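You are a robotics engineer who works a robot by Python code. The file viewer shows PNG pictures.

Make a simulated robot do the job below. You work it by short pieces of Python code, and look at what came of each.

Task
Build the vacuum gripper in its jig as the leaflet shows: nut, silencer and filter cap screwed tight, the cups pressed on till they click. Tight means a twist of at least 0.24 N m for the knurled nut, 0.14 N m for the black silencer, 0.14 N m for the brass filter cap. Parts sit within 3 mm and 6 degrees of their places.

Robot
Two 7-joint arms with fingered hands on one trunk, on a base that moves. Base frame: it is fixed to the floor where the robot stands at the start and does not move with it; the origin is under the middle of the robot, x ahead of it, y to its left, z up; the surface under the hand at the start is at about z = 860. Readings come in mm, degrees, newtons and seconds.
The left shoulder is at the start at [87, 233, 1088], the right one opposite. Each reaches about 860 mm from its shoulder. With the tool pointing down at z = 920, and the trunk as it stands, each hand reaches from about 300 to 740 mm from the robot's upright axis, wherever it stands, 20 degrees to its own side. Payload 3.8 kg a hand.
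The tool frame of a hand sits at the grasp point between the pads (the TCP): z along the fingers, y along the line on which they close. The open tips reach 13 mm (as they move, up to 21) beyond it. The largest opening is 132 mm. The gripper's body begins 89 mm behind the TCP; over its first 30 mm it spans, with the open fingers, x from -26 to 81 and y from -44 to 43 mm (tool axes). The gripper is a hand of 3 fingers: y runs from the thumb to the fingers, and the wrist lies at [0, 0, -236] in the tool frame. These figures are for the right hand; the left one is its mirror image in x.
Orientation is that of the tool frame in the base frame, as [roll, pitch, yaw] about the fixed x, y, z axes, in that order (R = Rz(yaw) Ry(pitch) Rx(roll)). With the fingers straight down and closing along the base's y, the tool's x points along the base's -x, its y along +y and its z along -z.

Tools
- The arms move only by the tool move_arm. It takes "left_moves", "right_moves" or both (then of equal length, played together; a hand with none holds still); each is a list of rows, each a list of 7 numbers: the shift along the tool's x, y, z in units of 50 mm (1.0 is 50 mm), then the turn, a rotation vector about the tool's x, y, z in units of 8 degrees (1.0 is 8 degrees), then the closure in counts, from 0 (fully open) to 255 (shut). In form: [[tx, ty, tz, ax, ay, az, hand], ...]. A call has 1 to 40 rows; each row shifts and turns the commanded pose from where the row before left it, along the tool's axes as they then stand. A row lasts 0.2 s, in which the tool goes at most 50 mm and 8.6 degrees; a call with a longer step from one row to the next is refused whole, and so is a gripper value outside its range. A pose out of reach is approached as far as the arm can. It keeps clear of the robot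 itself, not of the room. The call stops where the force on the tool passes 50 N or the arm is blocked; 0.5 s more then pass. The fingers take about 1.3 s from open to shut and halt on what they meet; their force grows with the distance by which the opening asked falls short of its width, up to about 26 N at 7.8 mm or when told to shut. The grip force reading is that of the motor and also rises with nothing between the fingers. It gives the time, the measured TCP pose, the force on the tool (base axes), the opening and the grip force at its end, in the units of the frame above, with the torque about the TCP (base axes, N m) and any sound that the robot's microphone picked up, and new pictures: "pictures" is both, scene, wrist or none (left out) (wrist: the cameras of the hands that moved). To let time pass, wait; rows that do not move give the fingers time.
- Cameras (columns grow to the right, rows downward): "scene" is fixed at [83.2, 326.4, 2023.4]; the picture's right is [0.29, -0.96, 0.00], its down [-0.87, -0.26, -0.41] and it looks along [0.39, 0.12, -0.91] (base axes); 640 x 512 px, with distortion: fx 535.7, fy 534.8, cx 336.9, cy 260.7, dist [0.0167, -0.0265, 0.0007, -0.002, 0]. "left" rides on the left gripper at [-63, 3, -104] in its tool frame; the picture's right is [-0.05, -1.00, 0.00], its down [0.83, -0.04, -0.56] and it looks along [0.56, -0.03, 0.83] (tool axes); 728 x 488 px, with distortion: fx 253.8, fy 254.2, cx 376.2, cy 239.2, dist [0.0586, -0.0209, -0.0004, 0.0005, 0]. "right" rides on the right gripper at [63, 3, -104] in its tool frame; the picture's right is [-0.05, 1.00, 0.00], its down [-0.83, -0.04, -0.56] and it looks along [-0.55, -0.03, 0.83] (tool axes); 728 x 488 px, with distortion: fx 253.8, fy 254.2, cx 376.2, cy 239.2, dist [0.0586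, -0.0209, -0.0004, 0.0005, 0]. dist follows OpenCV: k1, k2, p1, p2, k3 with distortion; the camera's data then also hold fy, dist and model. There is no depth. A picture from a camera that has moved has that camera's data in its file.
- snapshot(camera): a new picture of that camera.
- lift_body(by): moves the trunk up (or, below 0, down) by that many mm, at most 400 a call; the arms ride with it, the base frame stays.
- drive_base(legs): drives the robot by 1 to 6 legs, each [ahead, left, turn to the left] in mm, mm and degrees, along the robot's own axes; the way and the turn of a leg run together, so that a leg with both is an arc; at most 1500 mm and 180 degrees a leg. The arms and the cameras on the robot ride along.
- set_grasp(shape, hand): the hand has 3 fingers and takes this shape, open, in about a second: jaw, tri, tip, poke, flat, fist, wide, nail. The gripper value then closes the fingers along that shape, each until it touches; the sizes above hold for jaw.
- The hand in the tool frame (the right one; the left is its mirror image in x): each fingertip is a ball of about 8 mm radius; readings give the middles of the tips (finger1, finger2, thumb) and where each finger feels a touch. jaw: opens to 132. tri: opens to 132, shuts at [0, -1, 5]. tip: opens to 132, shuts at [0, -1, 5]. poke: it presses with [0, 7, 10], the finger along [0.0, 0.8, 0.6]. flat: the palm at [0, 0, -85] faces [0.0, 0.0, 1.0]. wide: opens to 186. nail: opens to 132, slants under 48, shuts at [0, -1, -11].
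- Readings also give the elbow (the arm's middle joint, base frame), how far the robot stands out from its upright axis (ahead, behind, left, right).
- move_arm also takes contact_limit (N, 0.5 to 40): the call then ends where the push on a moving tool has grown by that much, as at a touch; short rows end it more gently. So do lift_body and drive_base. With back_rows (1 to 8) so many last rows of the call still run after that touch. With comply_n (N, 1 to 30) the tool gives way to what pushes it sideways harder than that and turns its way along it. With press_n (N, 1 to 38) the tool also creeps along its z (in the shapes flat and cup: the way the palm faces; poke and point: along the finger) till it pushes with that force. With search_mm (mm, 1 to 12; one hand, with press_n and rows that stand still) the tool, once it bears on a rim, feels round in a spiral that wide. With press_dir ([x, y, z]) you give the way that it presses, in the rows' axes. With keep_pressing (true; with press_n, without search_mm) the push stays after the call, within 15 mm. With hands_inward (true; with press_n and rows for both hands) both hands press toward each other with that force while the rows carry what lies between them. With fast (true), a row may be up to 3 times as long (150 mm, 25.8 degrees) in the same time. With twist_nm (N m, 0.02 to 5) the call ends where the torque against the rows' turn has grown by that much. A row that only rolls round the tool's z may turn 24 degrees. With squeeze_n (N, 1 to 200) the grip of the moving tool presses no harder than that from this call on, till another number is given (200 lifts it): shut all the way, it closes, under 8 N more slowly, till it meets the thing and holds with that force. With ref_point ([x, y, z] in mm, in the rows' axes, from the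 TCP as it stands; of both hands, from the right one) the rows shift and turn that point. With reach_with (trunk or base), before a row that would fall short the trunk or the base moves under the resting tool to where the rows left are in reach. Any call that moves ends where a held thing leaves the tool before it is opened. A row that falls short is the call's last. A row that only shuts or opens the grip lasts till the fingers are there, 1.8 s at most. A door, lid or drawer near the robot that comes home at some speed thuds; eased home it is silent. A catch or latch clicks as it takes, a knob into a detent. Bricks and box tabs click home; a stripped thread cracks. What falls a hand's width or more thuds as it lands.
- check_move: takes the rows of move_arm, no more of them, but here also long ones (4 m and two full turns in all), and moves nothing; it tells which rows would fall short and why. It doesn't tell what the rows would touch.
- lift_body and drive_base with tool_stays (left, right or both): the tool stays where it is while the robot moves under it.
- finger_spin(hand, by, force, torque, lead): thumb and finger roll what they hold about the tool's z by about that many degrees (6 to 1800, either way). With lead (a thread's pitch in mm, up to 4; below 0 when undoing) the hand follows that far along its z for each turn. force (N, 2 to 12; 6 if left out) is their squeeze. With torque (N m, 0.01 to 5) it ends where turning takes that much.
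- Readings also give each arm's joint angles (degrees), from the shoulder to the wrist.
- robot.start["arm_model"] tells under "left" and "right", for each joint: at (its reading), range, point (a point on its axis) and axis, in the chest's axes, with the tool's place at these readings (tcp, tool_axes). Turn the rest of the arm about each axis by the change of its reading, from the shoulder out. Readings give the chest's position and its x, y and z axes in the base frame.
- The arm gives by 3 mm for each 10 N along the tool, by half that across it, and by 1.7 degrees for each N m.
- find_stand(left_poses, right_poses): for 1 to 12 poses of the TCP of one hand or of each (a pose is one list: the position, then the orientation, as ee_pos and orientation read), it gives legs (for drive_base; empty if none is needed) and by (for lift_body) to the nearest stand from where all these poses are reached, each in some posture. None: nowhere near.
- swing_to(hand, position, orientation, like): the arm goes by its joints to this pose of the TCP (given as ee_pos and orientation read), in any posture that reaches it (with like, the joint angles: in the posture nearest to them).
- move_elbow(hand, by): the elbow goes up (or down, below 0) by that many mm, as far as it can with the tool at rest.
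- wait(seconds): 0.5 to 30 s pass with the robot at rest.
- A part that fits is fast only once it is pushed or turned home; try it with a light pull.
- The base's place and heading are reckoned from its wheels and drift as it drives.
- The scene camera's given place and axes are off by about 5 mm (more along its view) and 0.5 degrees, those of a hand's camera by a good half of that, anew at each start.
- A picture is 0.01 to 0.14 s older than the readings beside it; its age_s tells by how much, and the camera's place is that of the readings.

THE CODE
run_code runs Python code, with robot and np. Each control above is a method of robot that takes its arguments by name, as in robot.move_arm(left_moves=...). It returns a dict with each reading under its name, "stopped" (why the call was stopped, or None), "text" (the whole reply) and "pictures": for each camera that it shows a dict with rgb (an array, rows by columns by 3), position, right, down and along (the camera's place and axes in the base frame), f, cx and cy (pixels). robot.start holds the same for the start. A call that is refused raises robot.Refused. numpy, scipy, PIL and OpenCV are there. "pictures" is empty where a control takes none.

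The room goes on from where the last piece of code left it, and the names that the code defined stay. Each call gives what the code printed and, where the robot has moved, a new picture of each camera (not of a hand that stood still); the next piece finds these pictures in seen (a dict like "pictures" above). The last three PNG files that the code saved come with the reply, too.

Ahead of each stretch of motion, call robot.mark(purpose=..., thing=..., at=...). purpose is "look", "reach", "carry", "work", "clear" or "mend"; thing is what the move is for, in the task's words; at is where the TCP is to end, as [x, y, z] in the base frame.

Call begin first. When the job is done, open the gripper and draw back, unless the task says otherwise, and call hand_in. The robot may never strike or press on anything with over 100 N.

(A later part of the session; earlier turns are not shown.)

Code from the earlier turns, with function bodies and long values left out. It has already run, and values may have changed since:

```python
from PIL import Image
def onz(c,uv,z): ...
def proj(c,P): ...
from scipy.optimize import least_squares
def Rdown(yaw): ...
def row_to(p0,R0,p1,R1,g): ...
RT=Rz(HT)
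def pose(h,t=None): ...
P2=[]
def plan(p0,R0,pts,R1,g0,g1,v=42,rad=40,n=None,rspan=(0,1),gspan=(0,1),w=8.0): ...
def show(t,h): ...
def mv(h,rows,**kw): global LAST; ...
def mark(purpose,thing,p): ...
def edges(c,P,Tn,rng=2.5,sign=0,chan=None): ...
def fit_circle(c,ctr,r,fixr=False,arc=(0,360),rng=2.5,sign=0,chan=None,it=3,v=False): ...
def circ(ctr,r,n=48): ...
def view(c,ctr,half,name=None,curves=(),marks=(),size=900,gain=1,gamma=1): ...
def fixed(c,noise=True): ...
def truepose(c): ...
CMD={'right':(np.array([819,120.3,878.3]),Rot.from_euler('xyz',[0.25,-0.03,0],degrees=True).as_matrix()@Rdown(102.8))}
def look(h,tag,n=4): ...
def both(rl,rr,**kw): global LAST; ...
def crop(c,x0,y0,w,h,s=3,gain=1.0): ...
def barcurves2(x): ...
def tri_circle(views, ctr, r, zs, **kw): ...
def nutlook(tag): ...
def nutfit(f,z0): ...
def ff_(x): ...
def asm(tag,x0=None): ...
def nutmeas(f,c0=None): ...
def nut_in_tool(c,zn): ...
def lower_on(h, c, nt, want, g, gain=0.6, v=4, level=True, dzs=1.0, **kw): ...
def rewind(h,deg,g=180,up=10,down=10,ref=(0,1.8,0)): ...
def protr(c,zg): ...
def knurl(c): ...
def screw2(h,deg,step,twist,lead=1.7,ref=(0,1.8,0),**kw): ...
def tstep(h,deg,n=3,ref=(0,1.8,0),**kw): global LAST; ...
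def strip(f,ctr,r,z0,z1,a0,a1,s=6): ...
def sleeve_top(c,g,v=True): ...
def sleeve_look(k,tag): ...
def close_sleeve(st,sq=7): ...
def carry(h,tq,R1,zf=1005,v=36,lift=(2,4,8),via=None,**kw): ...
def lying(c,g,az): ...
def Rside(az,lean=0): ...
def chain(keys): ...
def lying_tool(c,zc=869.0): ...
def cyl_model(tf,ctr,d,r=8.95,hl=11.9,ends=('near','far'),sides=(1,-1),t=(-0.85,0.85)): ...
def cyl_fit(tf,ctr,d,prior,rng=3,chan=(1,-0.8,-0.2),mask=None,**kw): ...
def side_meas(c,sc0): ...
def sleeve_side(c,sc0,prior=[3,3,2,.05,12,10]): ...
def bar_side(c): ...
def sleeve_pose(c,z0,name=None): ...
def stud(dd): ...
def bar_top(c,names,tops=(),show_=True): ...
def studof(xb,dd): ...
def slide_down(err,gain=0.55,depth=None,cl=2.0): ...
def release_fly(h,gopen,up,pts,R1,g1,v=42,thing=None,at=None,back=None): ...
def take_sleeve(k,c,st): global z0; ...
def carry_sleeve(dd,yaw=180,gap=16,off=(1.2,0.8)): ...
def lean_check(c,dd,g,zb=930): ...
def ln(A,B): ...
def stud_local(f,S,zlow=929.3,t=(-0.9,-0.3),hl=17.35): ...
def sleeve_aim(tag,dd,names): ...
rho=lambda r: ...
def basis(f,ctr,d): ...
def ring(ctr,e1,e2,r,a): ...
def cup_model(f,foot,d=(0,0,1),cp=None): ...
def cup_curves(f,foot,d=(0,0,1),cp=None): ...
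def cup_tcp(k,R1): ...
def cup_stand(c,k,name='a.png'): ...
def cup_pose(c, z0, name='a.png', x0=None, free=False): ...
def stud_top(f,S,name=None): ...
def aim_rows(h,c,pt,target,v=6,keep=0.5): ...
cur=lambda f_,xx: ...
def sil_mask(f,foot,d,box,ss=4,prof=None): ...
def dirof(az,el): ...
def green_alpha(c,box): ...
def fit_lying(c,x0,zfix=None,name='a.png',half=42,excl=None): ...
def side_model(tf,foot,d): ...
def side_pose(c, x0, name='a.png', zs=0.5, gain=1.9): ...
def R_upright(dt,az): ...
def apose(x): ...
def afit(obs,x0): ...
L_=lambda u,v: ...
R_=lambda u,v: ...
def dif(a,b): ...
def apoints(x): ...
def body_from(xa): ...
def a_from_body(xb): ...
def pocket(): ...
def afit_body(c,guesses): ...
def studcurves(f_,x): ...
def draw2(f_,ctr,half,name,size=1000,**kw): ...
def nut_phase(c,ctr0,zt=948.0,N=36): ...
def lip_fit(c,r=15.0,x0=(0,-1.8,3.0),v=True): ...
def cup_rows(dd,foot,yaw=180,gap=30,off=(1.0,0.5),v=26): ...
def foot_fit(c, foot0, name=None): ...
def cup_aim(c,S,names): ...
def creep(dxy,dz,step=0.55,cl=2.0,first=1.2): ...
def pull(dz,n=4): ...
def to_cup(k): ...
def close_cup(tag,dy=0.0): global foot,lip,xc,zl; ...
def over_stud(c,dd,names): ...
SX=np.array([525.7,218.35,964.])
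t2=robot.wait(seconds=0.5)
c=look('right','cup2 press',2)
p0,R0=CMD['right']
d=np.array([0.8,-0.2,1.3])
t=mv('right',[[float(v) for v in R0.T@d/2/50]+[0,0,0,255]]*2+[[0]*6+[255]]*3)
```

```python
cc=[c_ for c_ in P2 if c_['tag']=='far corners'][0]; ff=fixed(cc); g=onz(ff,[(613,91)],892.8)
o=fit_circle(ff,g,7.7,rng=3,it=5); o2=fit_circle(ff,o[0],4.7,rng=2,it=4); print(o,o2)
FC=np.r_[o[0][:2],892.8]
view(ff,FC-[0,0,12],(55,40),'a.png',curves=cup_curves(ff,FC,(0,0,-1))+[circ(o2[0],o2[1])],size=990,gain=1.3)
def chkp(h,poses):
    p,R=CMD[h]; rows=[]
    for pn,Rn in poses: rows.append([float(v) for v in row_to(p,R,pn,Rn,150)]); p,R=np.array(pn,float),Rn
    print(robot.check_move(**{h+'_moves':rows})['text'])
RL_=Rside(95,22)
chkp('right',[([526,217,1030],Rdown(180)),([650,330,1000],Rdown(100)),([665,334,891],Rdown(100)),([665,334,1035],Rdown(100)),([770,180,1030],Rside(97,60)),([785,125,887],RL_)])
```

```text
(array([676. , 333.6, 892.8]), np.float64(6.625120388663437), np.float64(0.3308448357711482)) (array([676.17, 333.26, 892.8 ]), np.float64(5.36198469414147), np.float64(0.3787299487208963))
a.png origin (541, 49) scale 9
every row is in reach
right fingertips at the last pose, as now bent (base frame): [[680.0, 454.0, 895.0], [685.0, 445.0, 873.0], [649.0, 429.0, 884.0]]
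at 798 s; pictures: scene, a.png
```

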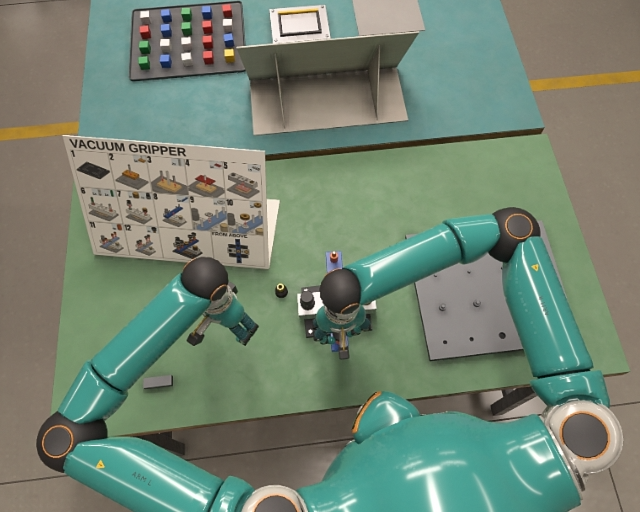

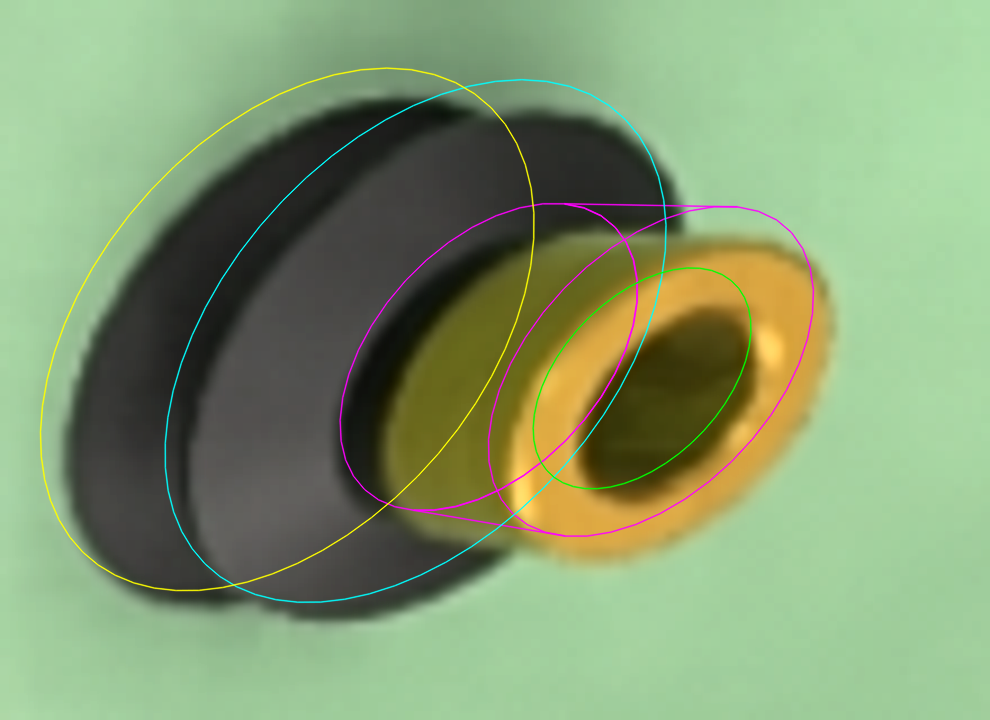

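```python
FC=np.array([677.3,334.6,892.8]); RQ=Rdown(100); WQ=np.array([-0.3,3.6,-1.3])   # stem end in the tool frame at the grasp
tq=FC-RQ@WQ; hov=tq+[0,0,33]; mark('mend','cup (fallen, upside down)',tq)
p0,R0=CMD['right']
pre=[[0,0,0,0,0,0,190],[0,0,0,0,0,0,178]]+[[0,0,-x/50,0,0,0,178] for x in (4,10)]; pm=p0+R0@np.array([0,0,-14.])
rr=pre+plan(pm,R0,[np.array([pm[0],pm[1],1030]),np.array([672,333,1022.]),hov],RQ,178,178,v=30,rad=32,rspan=(0.15,0.8))
pl,Rl=CMD['left']; tl=np.array([520,570,1030.]); rl=plan(pl,Rl,[tl],Rl,170,120,n=9)
t=both(rl,rr)
if t and not t['stopped']: CMD['right']=(hov,RQ); CMD['left']=(tl,Rl)
c=look('right','over upside-down cup',3)
def fit_upside(c,name='a.png'):
    f=fixed(c); x=np.zeros(2)
    def mod(x):
        q=FC+np.r_[x,0]; e1,e2,d=basis(f,q,[0,0,1]); A=ring(q,e1,e2,4.4,np.linspace(0,360,24,endpoint=False)); B=ring(q,e1,e2,7.9,np.linspace(80,280,16)); C=ring(q-[0,0,32.5],e1,e2,15.0,np.linspace(-75,75,16)); D_=ring(q-[0,0,20],e1,e2,14.0,np.r_[np.linspace(95,135,5),np.linspace(225,265,5)])
        return np.vstack([A[0],B[0],C[0],D_[0]]),np.vstack([A[1],B[1],C[1],D_[1]])
    for it in range(6):
        P,Tn=mod(x); e,s_,n=edges(f,P,Tn,4 if it<2 else 1.5); ok=s_>0.15*np.percentile(s_,70)
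        s=least_squares(lambda y:rho(((proj(f,mod(y)[0])-e)*n).sum(1)[ok]),x); x=s.x
    q=FC+np.r_[x,0]; p,R=truepose(c); nt=R.T@(q-p); print('stem end',np.round(q,2),'tool',np.round(nt,2),'res %.2f'%np.median(np.abs(s.fun)))
    view(f,q-[0,0,10],(80,50),name,curves=cup_curves(f,q,(0,0,-1))+[circ(q,4.4)],size=960,gain=1.4,gamma=0.8); return nt
nt=fit_upside(c)
```

```text
left p [ 520.8   571.65 1031.9 ] yaw 320.1 tilt [0.41 0.18] F [-0.18  0.08  0.4 ] M [-0.01 -0.03  0.  ] w 68.7 gf 0.1 stop: None
   > left joints allow a turn about the tool's z of: [60.0, -270.0]
   > right joints allow a turn about the tool's z of: [110.0, -230.0]
   tips [[-12.4, 43.0, 5.3], [12.5, 42.3, 5.4], [0.3, -43.5, 3.8]] q [67.9, 94.5, -45.4, 109.9, 101.7, -94.7, -104.4]
right p [676.16 335.51 923.5 ] yaw 99.9 tilt [ 0.38 -0.44] F [-0.41  0.07  0.3 ] M [ 0.01 -0.    0.  ] w 38.6 gf 0.0 stop: None
   > left joints allow a turn about the tool's z of: [60.0, -270.0]
   > right joints allow a turn about the tool's z of: [110.0, -230.0]
   tips [[12.1, 28.3, 6.0], [-12.5, 28.3, 5.6], [0.1, -28.7, 4.1]] q [107.2, 1.0, -84.1, 37.5, 99.4, -83.7, 57.0]
look over upside-down cup [676.53 335.98 923.49] 99.94 [ 0.44 -0.42] vs cmd [ 2.83  1.71 -1.01] [-0.42 -0.44 -0.06]
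stem end [677.14 334.92 892.8 ] tool [-0.88  0.22 30.7 ] res 0.19
a.png origin (298, 141) scale 6
at 802 s; pictures: scene, right, left, a.png
```

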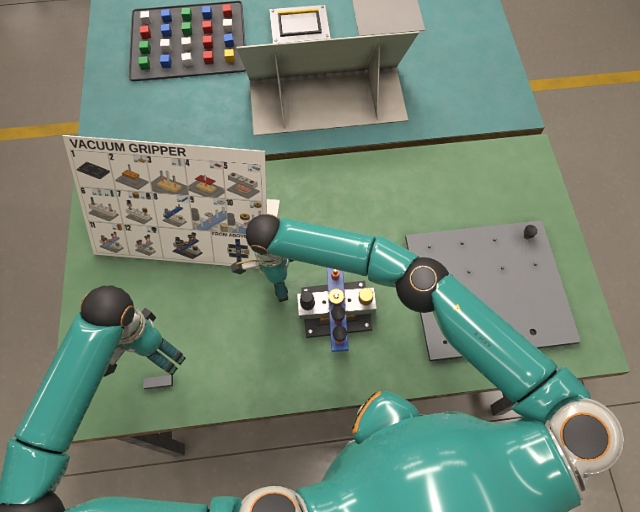

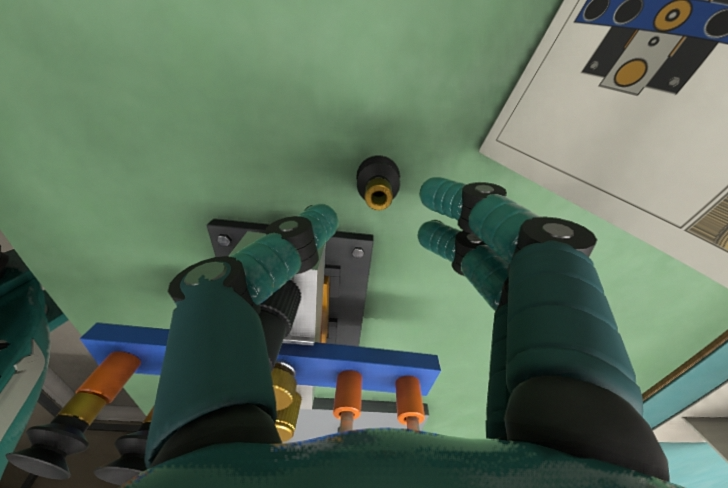

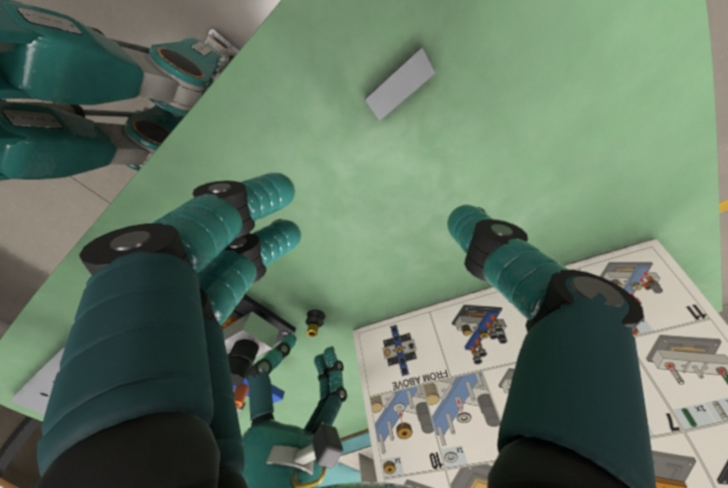

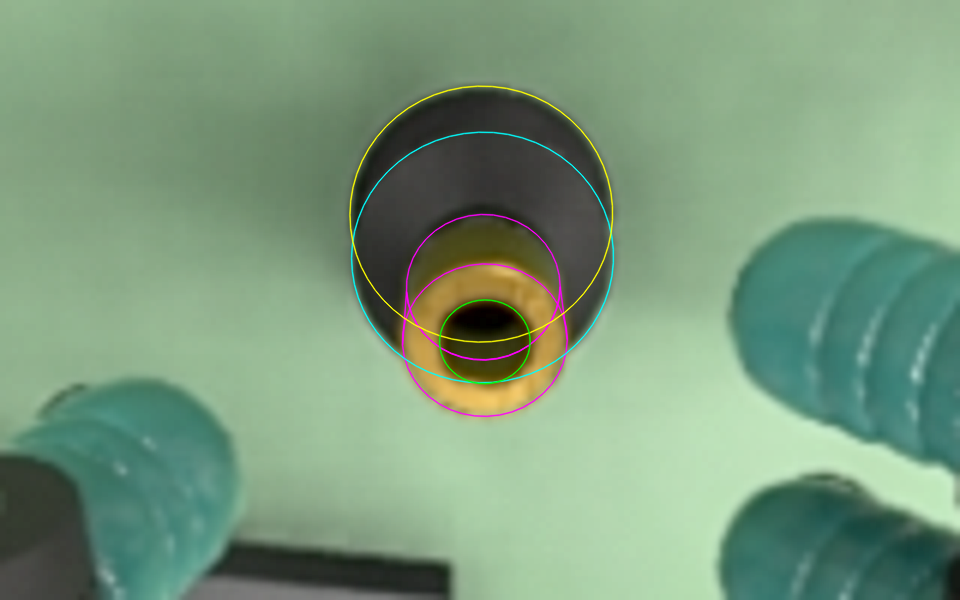

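```python
WQ=np.array([-0.3,3.6,-1.8])
t=lower_on('right',c,nt,WQ,200,gain=0.8,v=8,dzs=1.0,contact_limit=2.5)
c=look('right','at upside-down cup',3); nt=fit_upside(c)
```

```text
right p [676.95 333.62 890.2 ] yaw 99.9 tilt [-0.02  0.1 ] F [ 0.33 -0.48  0.2 ] M [-0.01 -0.03  0.  ] w 27.5 gf 0.1 stop: None
   > right joints allow a turn about the tool's z of: [110.0, -230.0]
   tips [[11.9, 21.6, 4.6], [-11.9, 22.5, 5.0], [0.4, -23.8, 3.9]] q [103.7, 0.6, -84.6, 37.8, 97.6, -81.0, 57.1]
asked [ -2.39  -1.1  -32.49]
look at upside-down cup [675.62 333.74 890.12] 99.87 [-0.01  0.1 ] vs cmd [ 1.47 -1.13 -0.88] [ 0.1   0.01 -0.06]
stem end [677.6  335.02 892.8 ] tool [ 0.92  2.18 -2.68] res 0.27
a.png origin (302, 164) scale 6
at 804 s; pictures: scene, right, a.png
```

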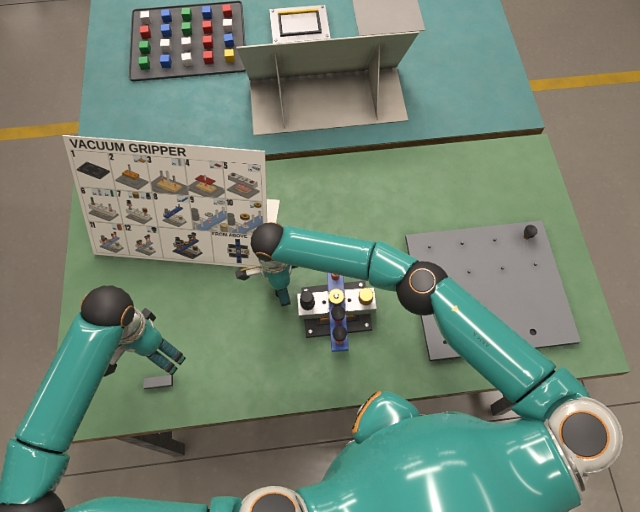

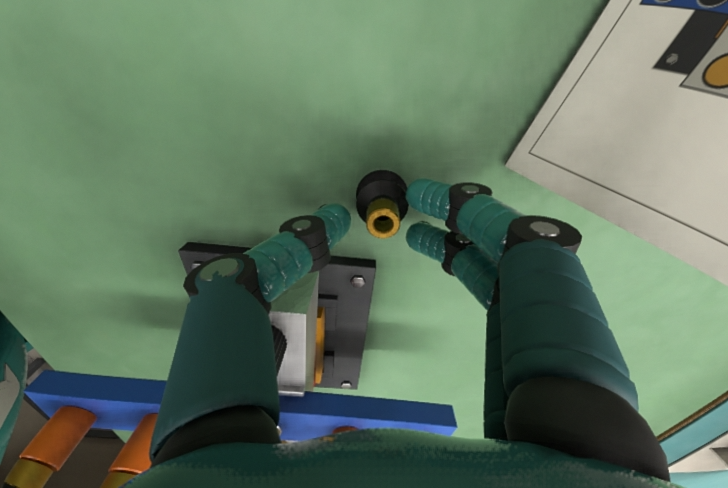

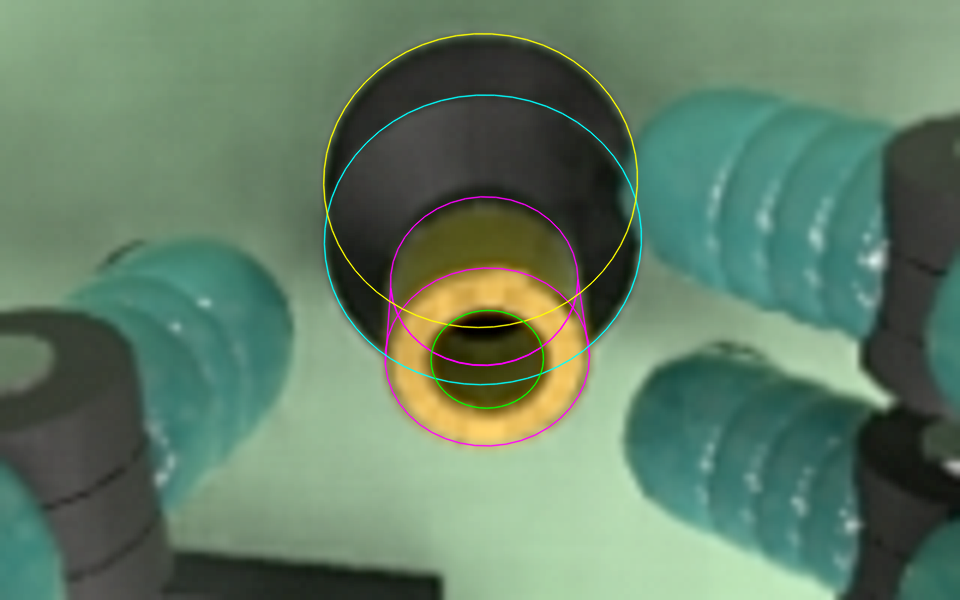

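```python
d=np.array([0.7,-0.5,0]); t=mv('right',[list(d/50)+[0,0,0,215],[0,0,0,0,0,0,255],[0,0,0,0,0,0,255],[0,0,0,0,0,0,255]],squeeze_n=4); CMD['right']=(CMD['right'][0]+CMD['right'][1]@d,CMD['right'][1])
c=look('right','upside-down cup gripped',3); nt=fit_upside(c)
```

```text
right p [677.39 333.86 890.2 ] yaw 99.9 tilt [0.08 0.12] F [1.12 0.05 2.  ] M [ 0.03 -0.06  0.02] w 9.9 gf 4.0 stop: None
   > right_touch: [[8.0, 14.5, 14.1], [-6.5, 13.1, 14.3], [-1.3, -8.3, 6.8]]
   > right joints allow a turn about the tool's z of: [110.0, -230.0]
   tips [[12.6, 14.7, 5.9], [-12.6, 15.6, 6.4], [0.7, -14.3, 4.4]] q [103.7, 0.6, -84.6, 37.8, 97.5, -80.9, 57.2]
look upside-down cup gripped [676.04 333.96 890.1 ] 99.86 [0.08 0.13] vs cmd [ 2.51 -1.52 -0.9 ] [ 0.13 -0.08 -0.08]
stem end [677.34 335.12 892.8 ] tool [ 0.93  1.48 -2.69] res 0.30
a.png origin (301, 164) scale 6
at 806 s; pictures: scene, right, a.png
```

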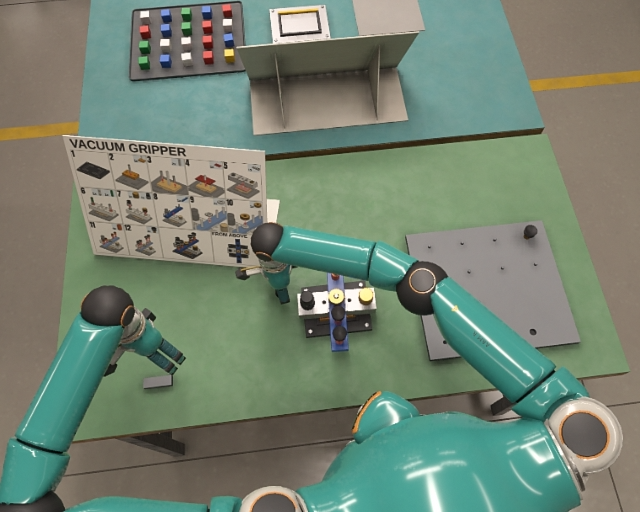

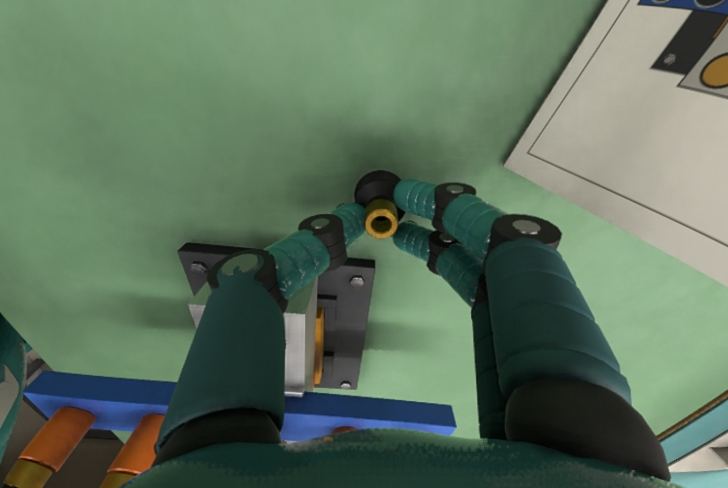

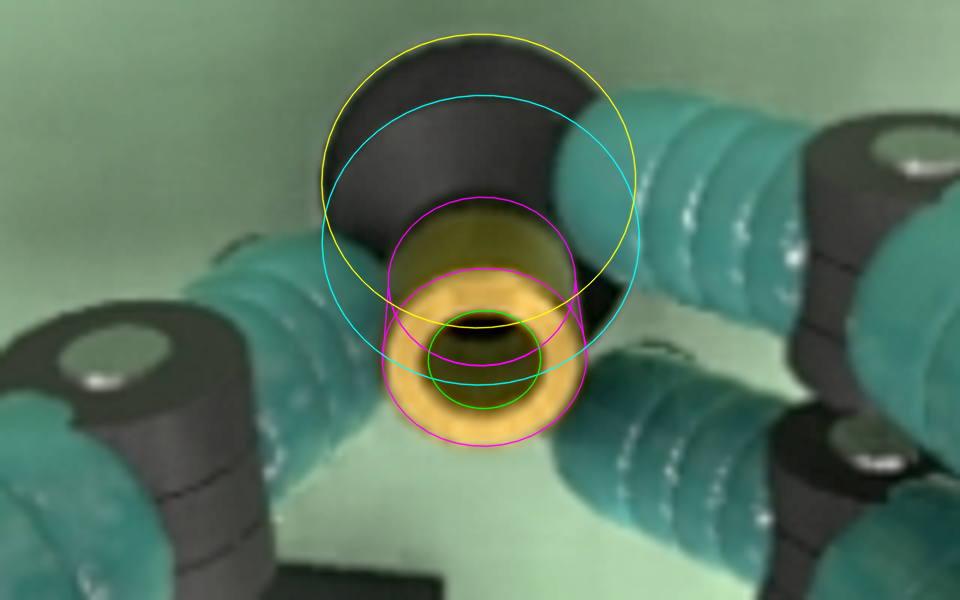

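```python
d=np.array([0.5,0,14.9]); rows=[[0,0,0,0,0,0,200],[0,0,0,0,0,0,174]]+[list(d*k/50)+[0,0,0,174] for k in (0.2,0.27,0.25,0.15,0.08,0.05)]
t=mv('right',rows,contact_limit=2.5); CMD['right']=(CMD['right'][0]+CMD['right'][1]@d,CMD['right'][1]) if not t['stopped'] else pose('right')
c=look('right','at upside-down cup 2',3); nt=fit_upside(c)
```

```text
right p [675.07 334.57 875.2 ] yaw 99.9 tilt [-0.02  0.1 ] F [-0.17 -0.14  0.  ] M [0.05 0.01 0.  ] w 42.3 gf 0.0 stop: None
   > right_touch: [[9.6, 29.4, 15.4], -, -]
   > right joints allow a turn about the tool's z of: [110.0, -230.0]
   tips [[11.7, 28.6, 5.2], [-12.3, 29.1, 5.1], [-0.6, -29.4, 4.6]] q [102.3, -0.6, -84.9, 36.4, 96.7, -79.9, 56.7]
look at upside-down cup 2 [674.82 335.24 874.57] 99.86 [-0.    0.15] vs cmd [ 1.38 -0.73 -1.53] [ 0.15  0.   -0.08]
stem end [677.03 335.9  892.8 ] tool [  0.32   2.3  -18.23] res 0.26
a.png origin (303, 181) scale 6
at 809 s; pictures: scene, right, a.png
```

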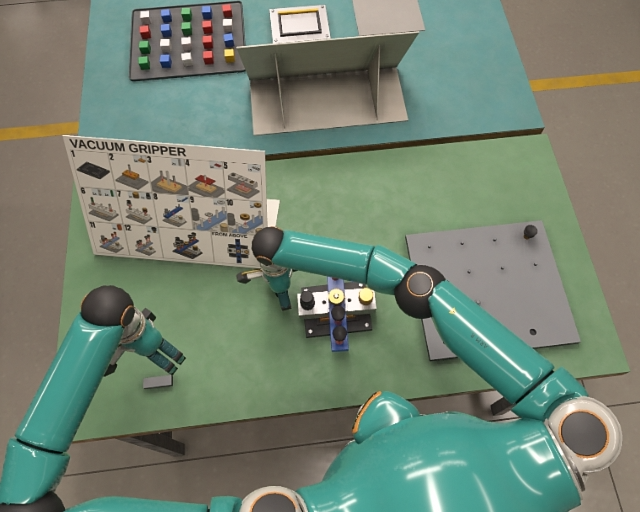

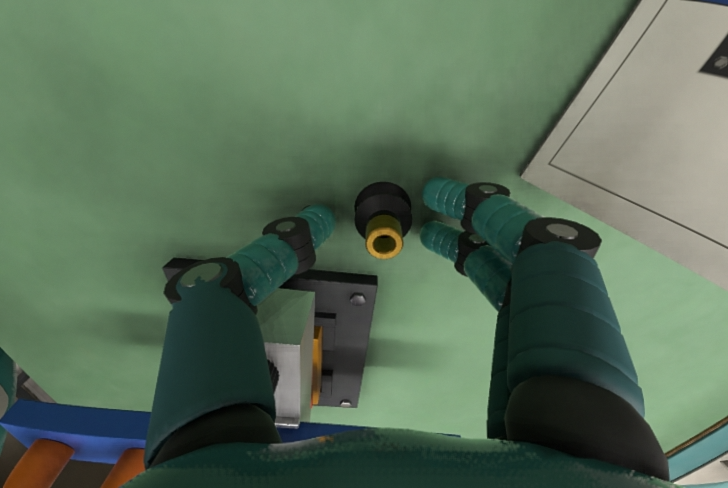

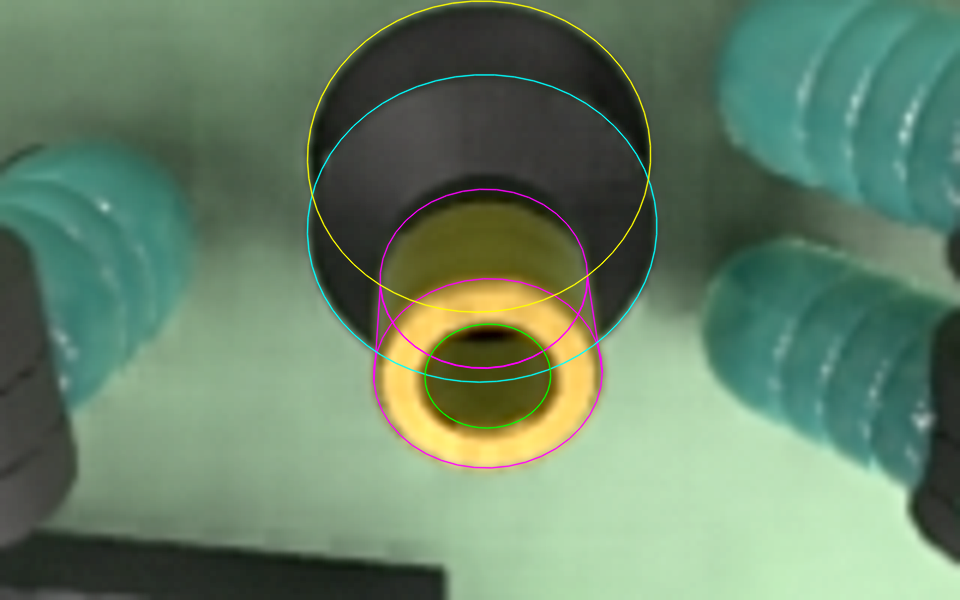

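```python
d=np.array([0.2,0.2,-0.7]); t=mv('right',[list(d/50)+[0,0,0,186],[0,0,0,0,0,0,255],[0,0,0,0,0,0,255],[0,0,0,0,0,0,255]],squeeze_n=4); CMD['right']=(CMD['right'][0]+CMD['right'][1]@d,CMD['right'][1])
c=look('right','upside-down cup gripped 2',3); nt=fit_upside(c)
```

```text
right p [673.44 334.1  876.2 ] yaw 99.9 tilt [-0.02  0.1 ] F [ 1.04 -0.36  0.5 ] M [ 0.01 -0.    0.04] w 21.5 gf 3.0 stop: None
   > right_touch: [[8.6, 12.6, 5.5], [-7.5, 14.3, 5.6], [1.6, -13.5, 3.8]]
   > right joints allow a turn about the tool's z of: [110.0, -220.0]
   tips [[11.7, 19.3, 4.9], [-11.3, 19.4, 4.7], [-0.3, -19.8, 4.6]] q [102.4, -0.5, -84.8, 36.6, 96.7, -80.0, 56.8]
look upside-down cup gripped 2 [674.07 334.76 875.96] 99.90 [-0.01  0.11] vs cmd [ 0.47 -1.44 -0.84] [ 0.11  0.01 -0.04]
stem end [675.56 334.47 892.8 ] tool [ -0.51   1.42 -16.84] res 0.29
a.png origin (301, 181) scale 6
at 811 s; pictures: scene, right, a.png
```

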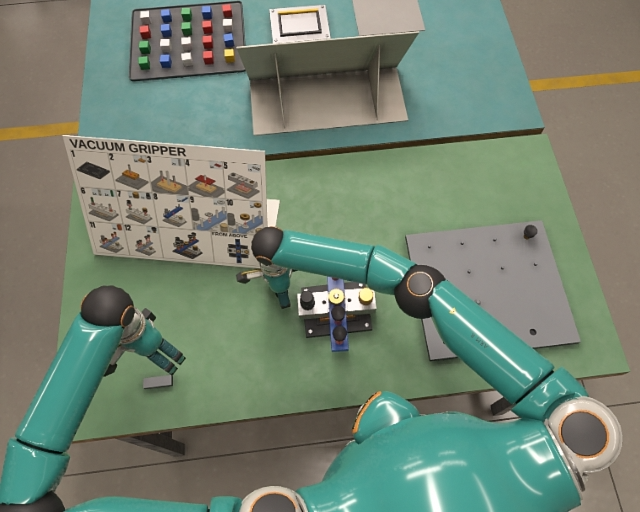

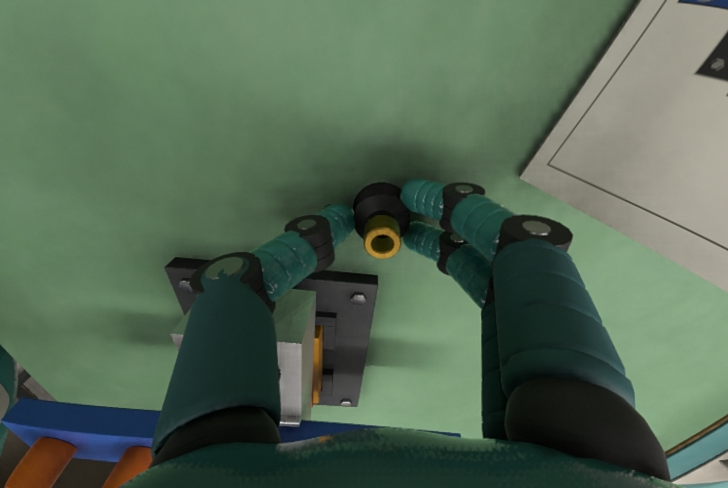

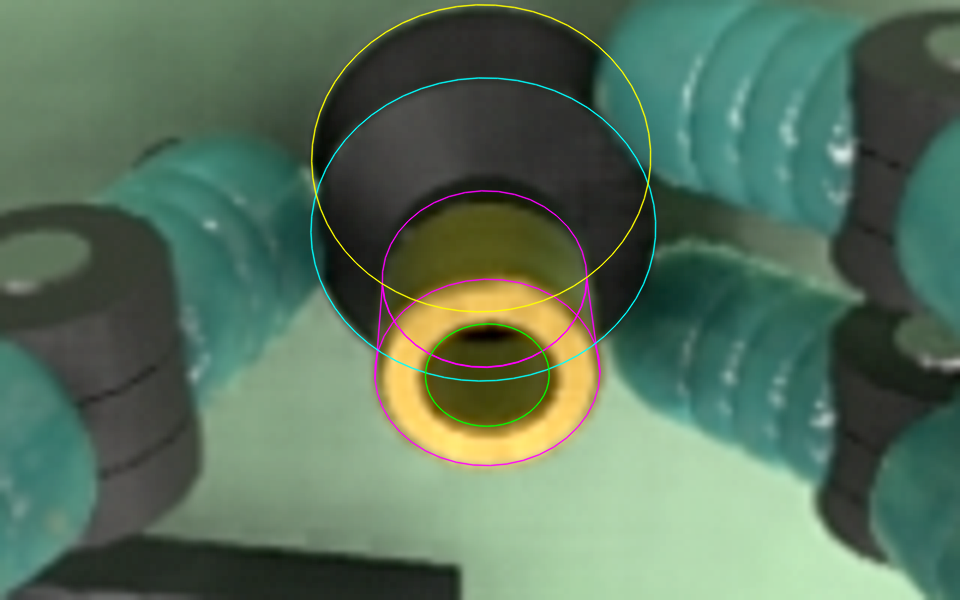

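```python
RL_=Rside(97,24); tq=np.array([776,98,881.5]); hov=tq+[0,0,70]; mark('mend','cup (lay it on its side)',tq)
p0,R0=CMD['right']
pre=[[0,0,-x/50,0,0,0,255] for x in (2,5,9)]; pm=p0+R0@np.array([0,0,-16.])
rr=pre+plan(pm,R0,[np.array([684,332,1012.]),np.array([765,150,1016.]),hov],RL_,255,255,v=23,rad=45,rspan=(0.36,1),w=6.5)
print(len(rr),robot.check_move(right_moves=rr)['text'][:40])
t=mv('right',rr); CMD['right']=(hov,RL_) if not t['stopped'] else pose('right')
print('elbow',RT.T@np.array(t['right_elbow']))
```

```text
22 every row is in reach
right fingertips a
right p [776.95  95.07 950.5 ] yaw 96.0 tilt [-6.28 65.19] F [-0.47  0.65 -0.4 ] M [-0.02 -0.01  0.03] w 23.0 gf 3.8 stop: None
   > right_touch: [[9.6, 12.9, 4.7], [-7.4, 13.7, 5.0], [0.9, -13.6, 4.5]]
   > right joints allow a turn about the tool's z of: [170.0, -190.0]
   tips [[11.7, 19.3, 4.9], [-11.3, 19.4, 4.7], [-0.3, -19.8, 4.6]] q [62.4, 49.4, -45.4, 64.9, 133.1, -66.5, 8.9]
elbow [ 535.1  -248.16 1068.2 ]
at 816 s; pictures: scene, right
```

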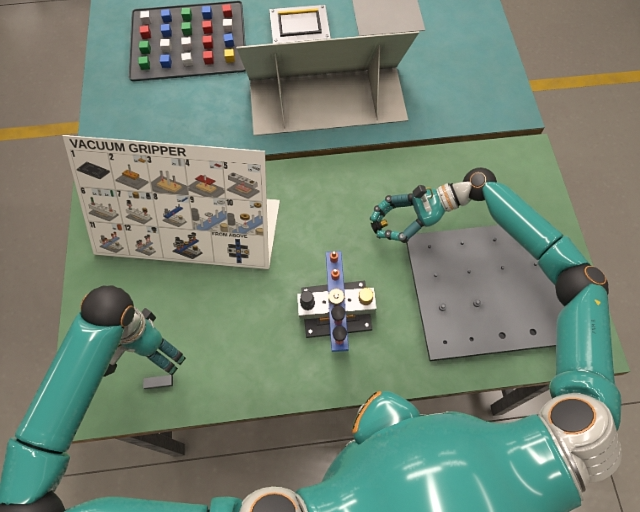

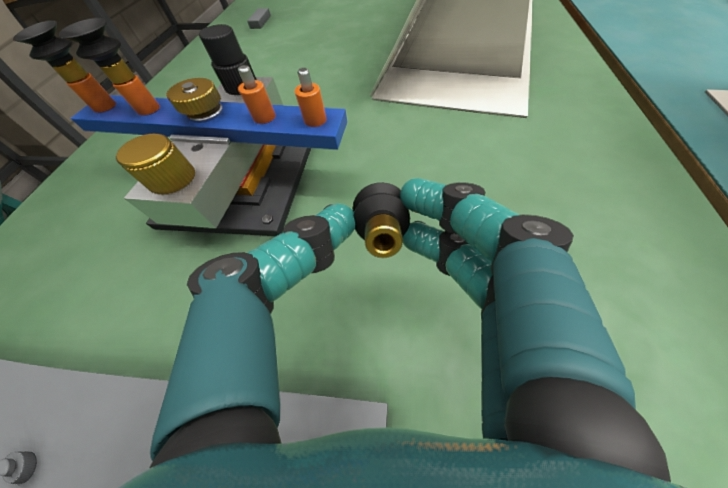

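```python
c=look('right','assembly from the right',3)
p0,R0=CMD['right']; dn=R0.T@np.array([0,0,-1.])
rows=plan(p0,R0,[p0-[0,0,63]],R0,255,255,v=8)+[[float(v) for v in dn*0.6/50]+[0,0,0,255]]*11
t=mv('right',rows,contact_limit=1.5); CMD['right']=(p0-[0,0,69.6],R0) if not t['stopped'] else (pose('right')[0],R0)
print('elbow',RT.T@np.array(t['right_elbow']))
Image.fromarray(crop(c,0,0,400,250,3,1.2)).save('a.png')
```

```text
look assembly from the right [777.16  95.15 949.92] 95.95 [-6.28 65.2 ] vs cmd [ 1.16 -2.85 -1.58] [ 0.07  0.35 -0.28]
right p [776.78  95.91 880.8 ] yaw 96.0 tilt [-6.28 65.09] F [-0.44 -0.24 -0.5 ] M [ 0.03 -0.   -0.01] w 23.5 gf 4.4 stop: None
   > right_touch: [[9.0, 12.8, 5.2], [-8.0, 14.4, 6.0], [1.5, -12.4, 4.3]]
   > right joints allow a turn about the tool's z of: [180.0, -180.0]
   tips [[11.7, 19.3, 4.9], [-11.3, 19.4, 4.7], [-0.3, -19.8, 4.6]] q [59.6, 44.0, -46.6, 56.5, 132.8, -67.0, 0.2]
elbow [ 533.36 -228.85 1038.8 ]
at 821 s; pictures: scene, right, a.png
```

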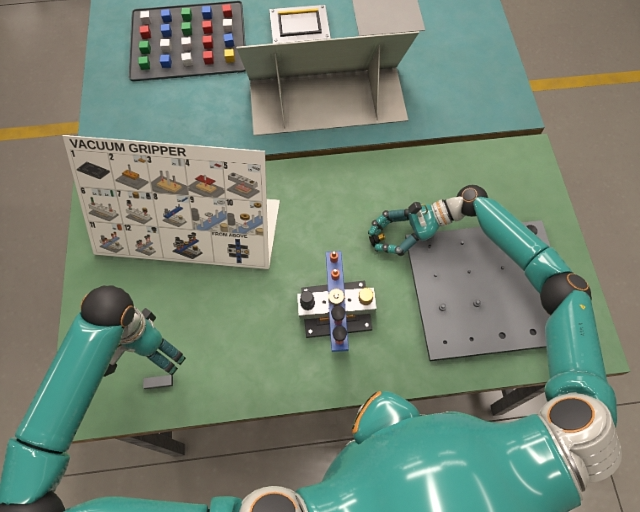

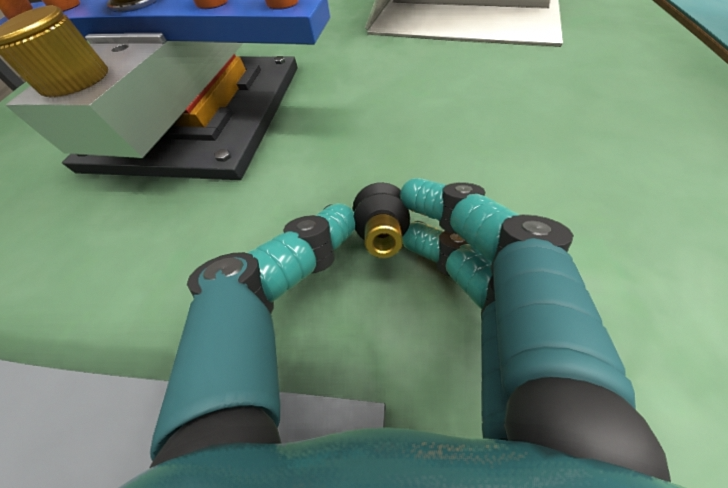

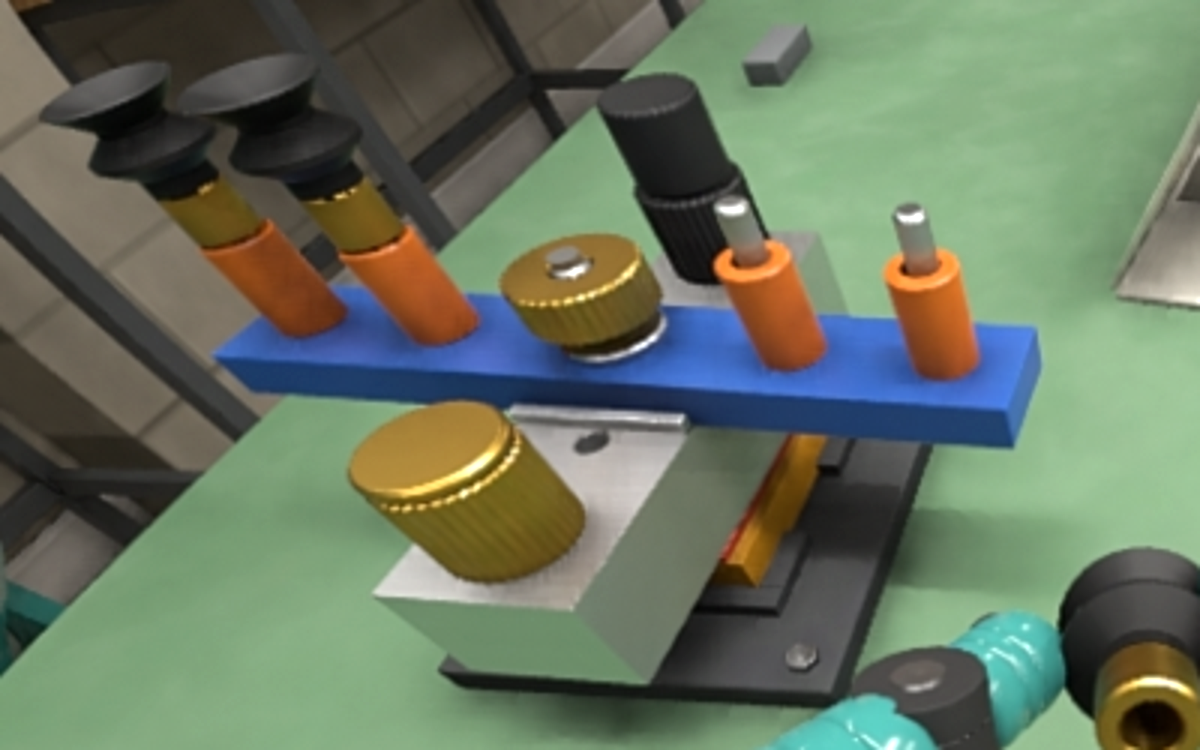

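```python
t=mv('right',[[0]*6+[g] for g in (202,197,190,180,168,168,168,168)])
print([l for l in t['text'].split('\n') if 'heard' in l])
t=robot.wait(seconds=1.0); LAST=t
c=look('right','laid down',3)
Image.fromarray(crop(c,300,150,170,140,6,1.4)).save('a.png')
```

```text
right p [776.74  95.82 880.9 ] yaw 96.0 tilt [-6.28 65.09] F [ 0.27 -0.12  0.9 ] M [-0.02 -0.02 -0.02] w 44.2 gf 0.1 stop: None
   > right_touch: [-, [-15.6, 30.0, 14.9], -]
   > right joints allow a turn about the tool's z of: [180.0, -180.0]
   tips [[12.0, 31.0, 6.6], [-11.5, 30.2, 4.8], [0.0, -31.3, 4.0]] q [59.6, 44.0, -46.6, 56.6, 132.8, -67.0, 0.2]
[]
look laid down [776.63  95.96 880.36] 95.91 [-6.27 65.1 ] vs cmd [ 0.63 -2.04 -1.54] [-0.03  0.35 -0.29]
at 825 s; pictures: scene, right, a.png
```

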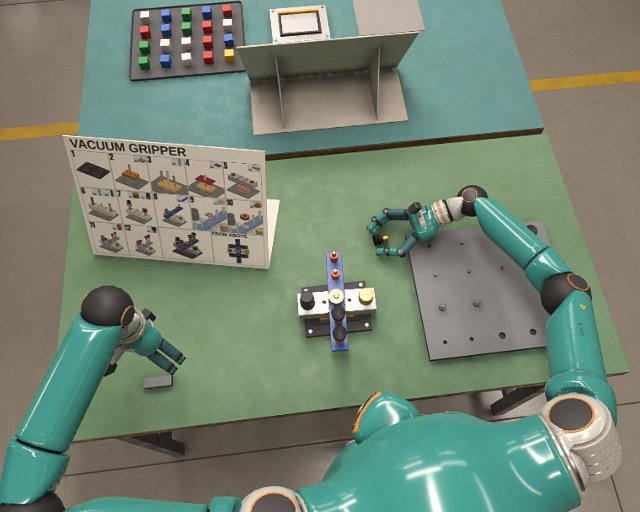

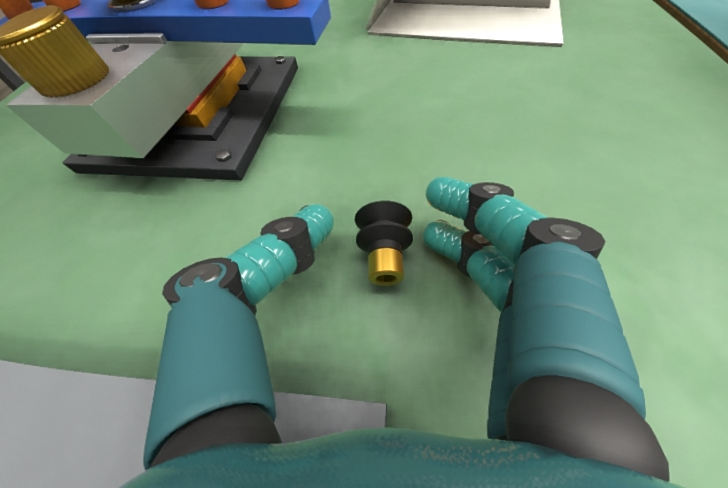

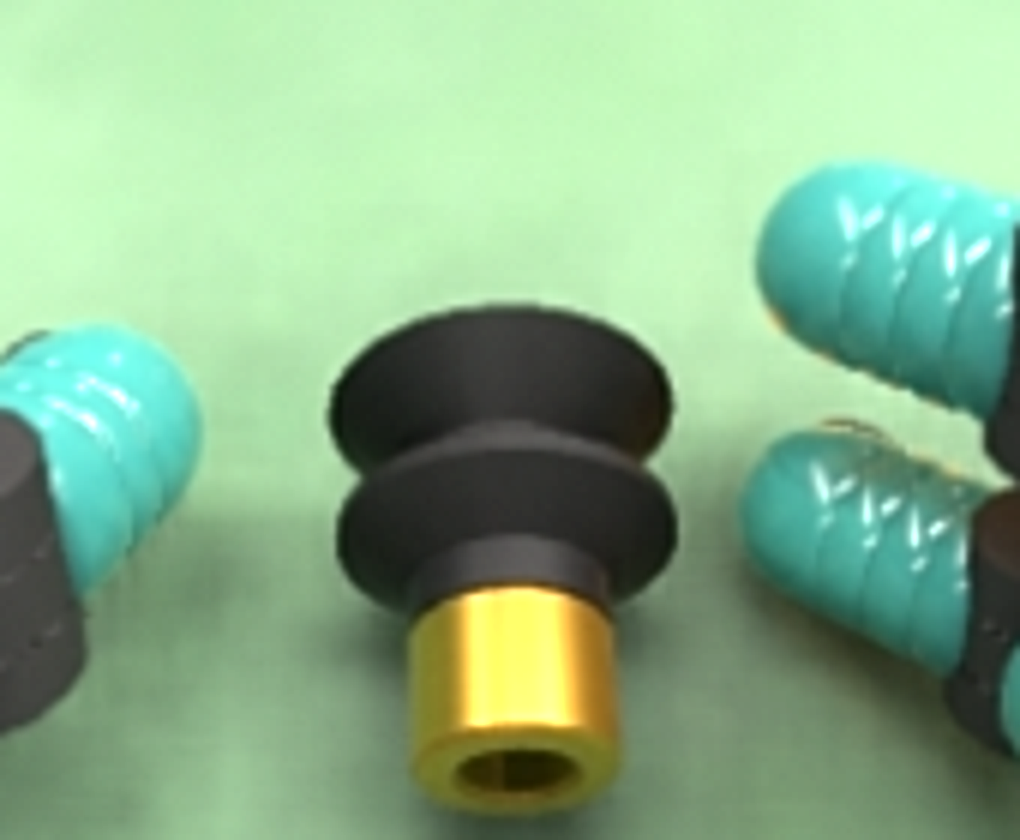

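```python
f=fixed(c); g=onz(f,[(384,234)],874.3); print(g)
xl=fit_lying(c,[g[0],g[1],874.3,96,0],zfix=874.3,half=50,excl=lambda f_,box:(np.abs(np.arange(box[2])+box[0]-384)<36)[None,:]*np.ones((box[3],1)))
AZ=xl[3]; a_=dirof(AZ,0); DC=np.r_[xl[:2],874.6]; RP=Rdown(AZ); tq=DC+a_*1.5-RP@np.array([0,0.6,3.6]); print(tq)
mark('reach','cup (lying on its side)',tq)
p0,R0=CMD['right']; pa,Ra_=truepose(c); off=pa-p0
hov=tq+[0,0,12]-0.5*off
rr=plan(p0,R0,[p0+[0,0,8],hov],RP,168,155,n=13,rad=4,rspan=(0.06,1))
print(robot.check_move(right_moves=rr)['text'][:40],np.linalg.norm(np.array(rr)[:,3:6],axis=1).max()*8)
t=mv('right',rr); CMD['right']=(hov,RP) if not t['stopped'] else pose('right')
c=look('right','hover lying cup B',3)
xl=fit_lying(c,np.r_[xl[:2],875,xl[3],0],zfix=875,half=48,name='b.png')
p,R=truepose(c); d_=dirof(xl[3],0); nt=R.T@(np.r_[xl[:2],875]+1.5*d_-p); print('grip point in tool',nt,'axis',R.T@d_)
```

```text
[779.51  93.6  874.3 ]
disc centre [780.37  90.8  874.3 ] az 95.3 el 14.2 cost 303.3
[779.63  92.23 878.2 ]
every row is in reach
right fingertips a 6.16090440248139
right p [778.71  90.44 889.6 ] yaw 95.3 tilt [-0.41  0.06] F [-0.37  0.39  0.4 ] M [ 0.03 -0.01 -0.01] w 51.2 gf 0.0 stop: None
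   > right joints allow a turn about the tool's z of: [120.0, -220.0]
   tips [[12.2, 32.9, 6.5], [-11.6, 32.9, 4.3], [-0.5, -34.6, 4.0]] q [93.9, 38.4, -82.7, 65.5, 94.5, -79.8, 50.4]
look hover lying cup B [778.77  90.12 889.46] 95.30 [-0.35  0.08] vs cmd [-0.54 -3.13 -1.51] [0.08 0.35 0.04]
disc centre [780.11  89.58 875.  ] az 96.9 el -3.5 cost 398.6
grip point in tool [ 0.8   1.32 14.46] axis [ 1.   -0.03  0.  ]
at 828 s; pictures: scene, right, a.png, b.png
```

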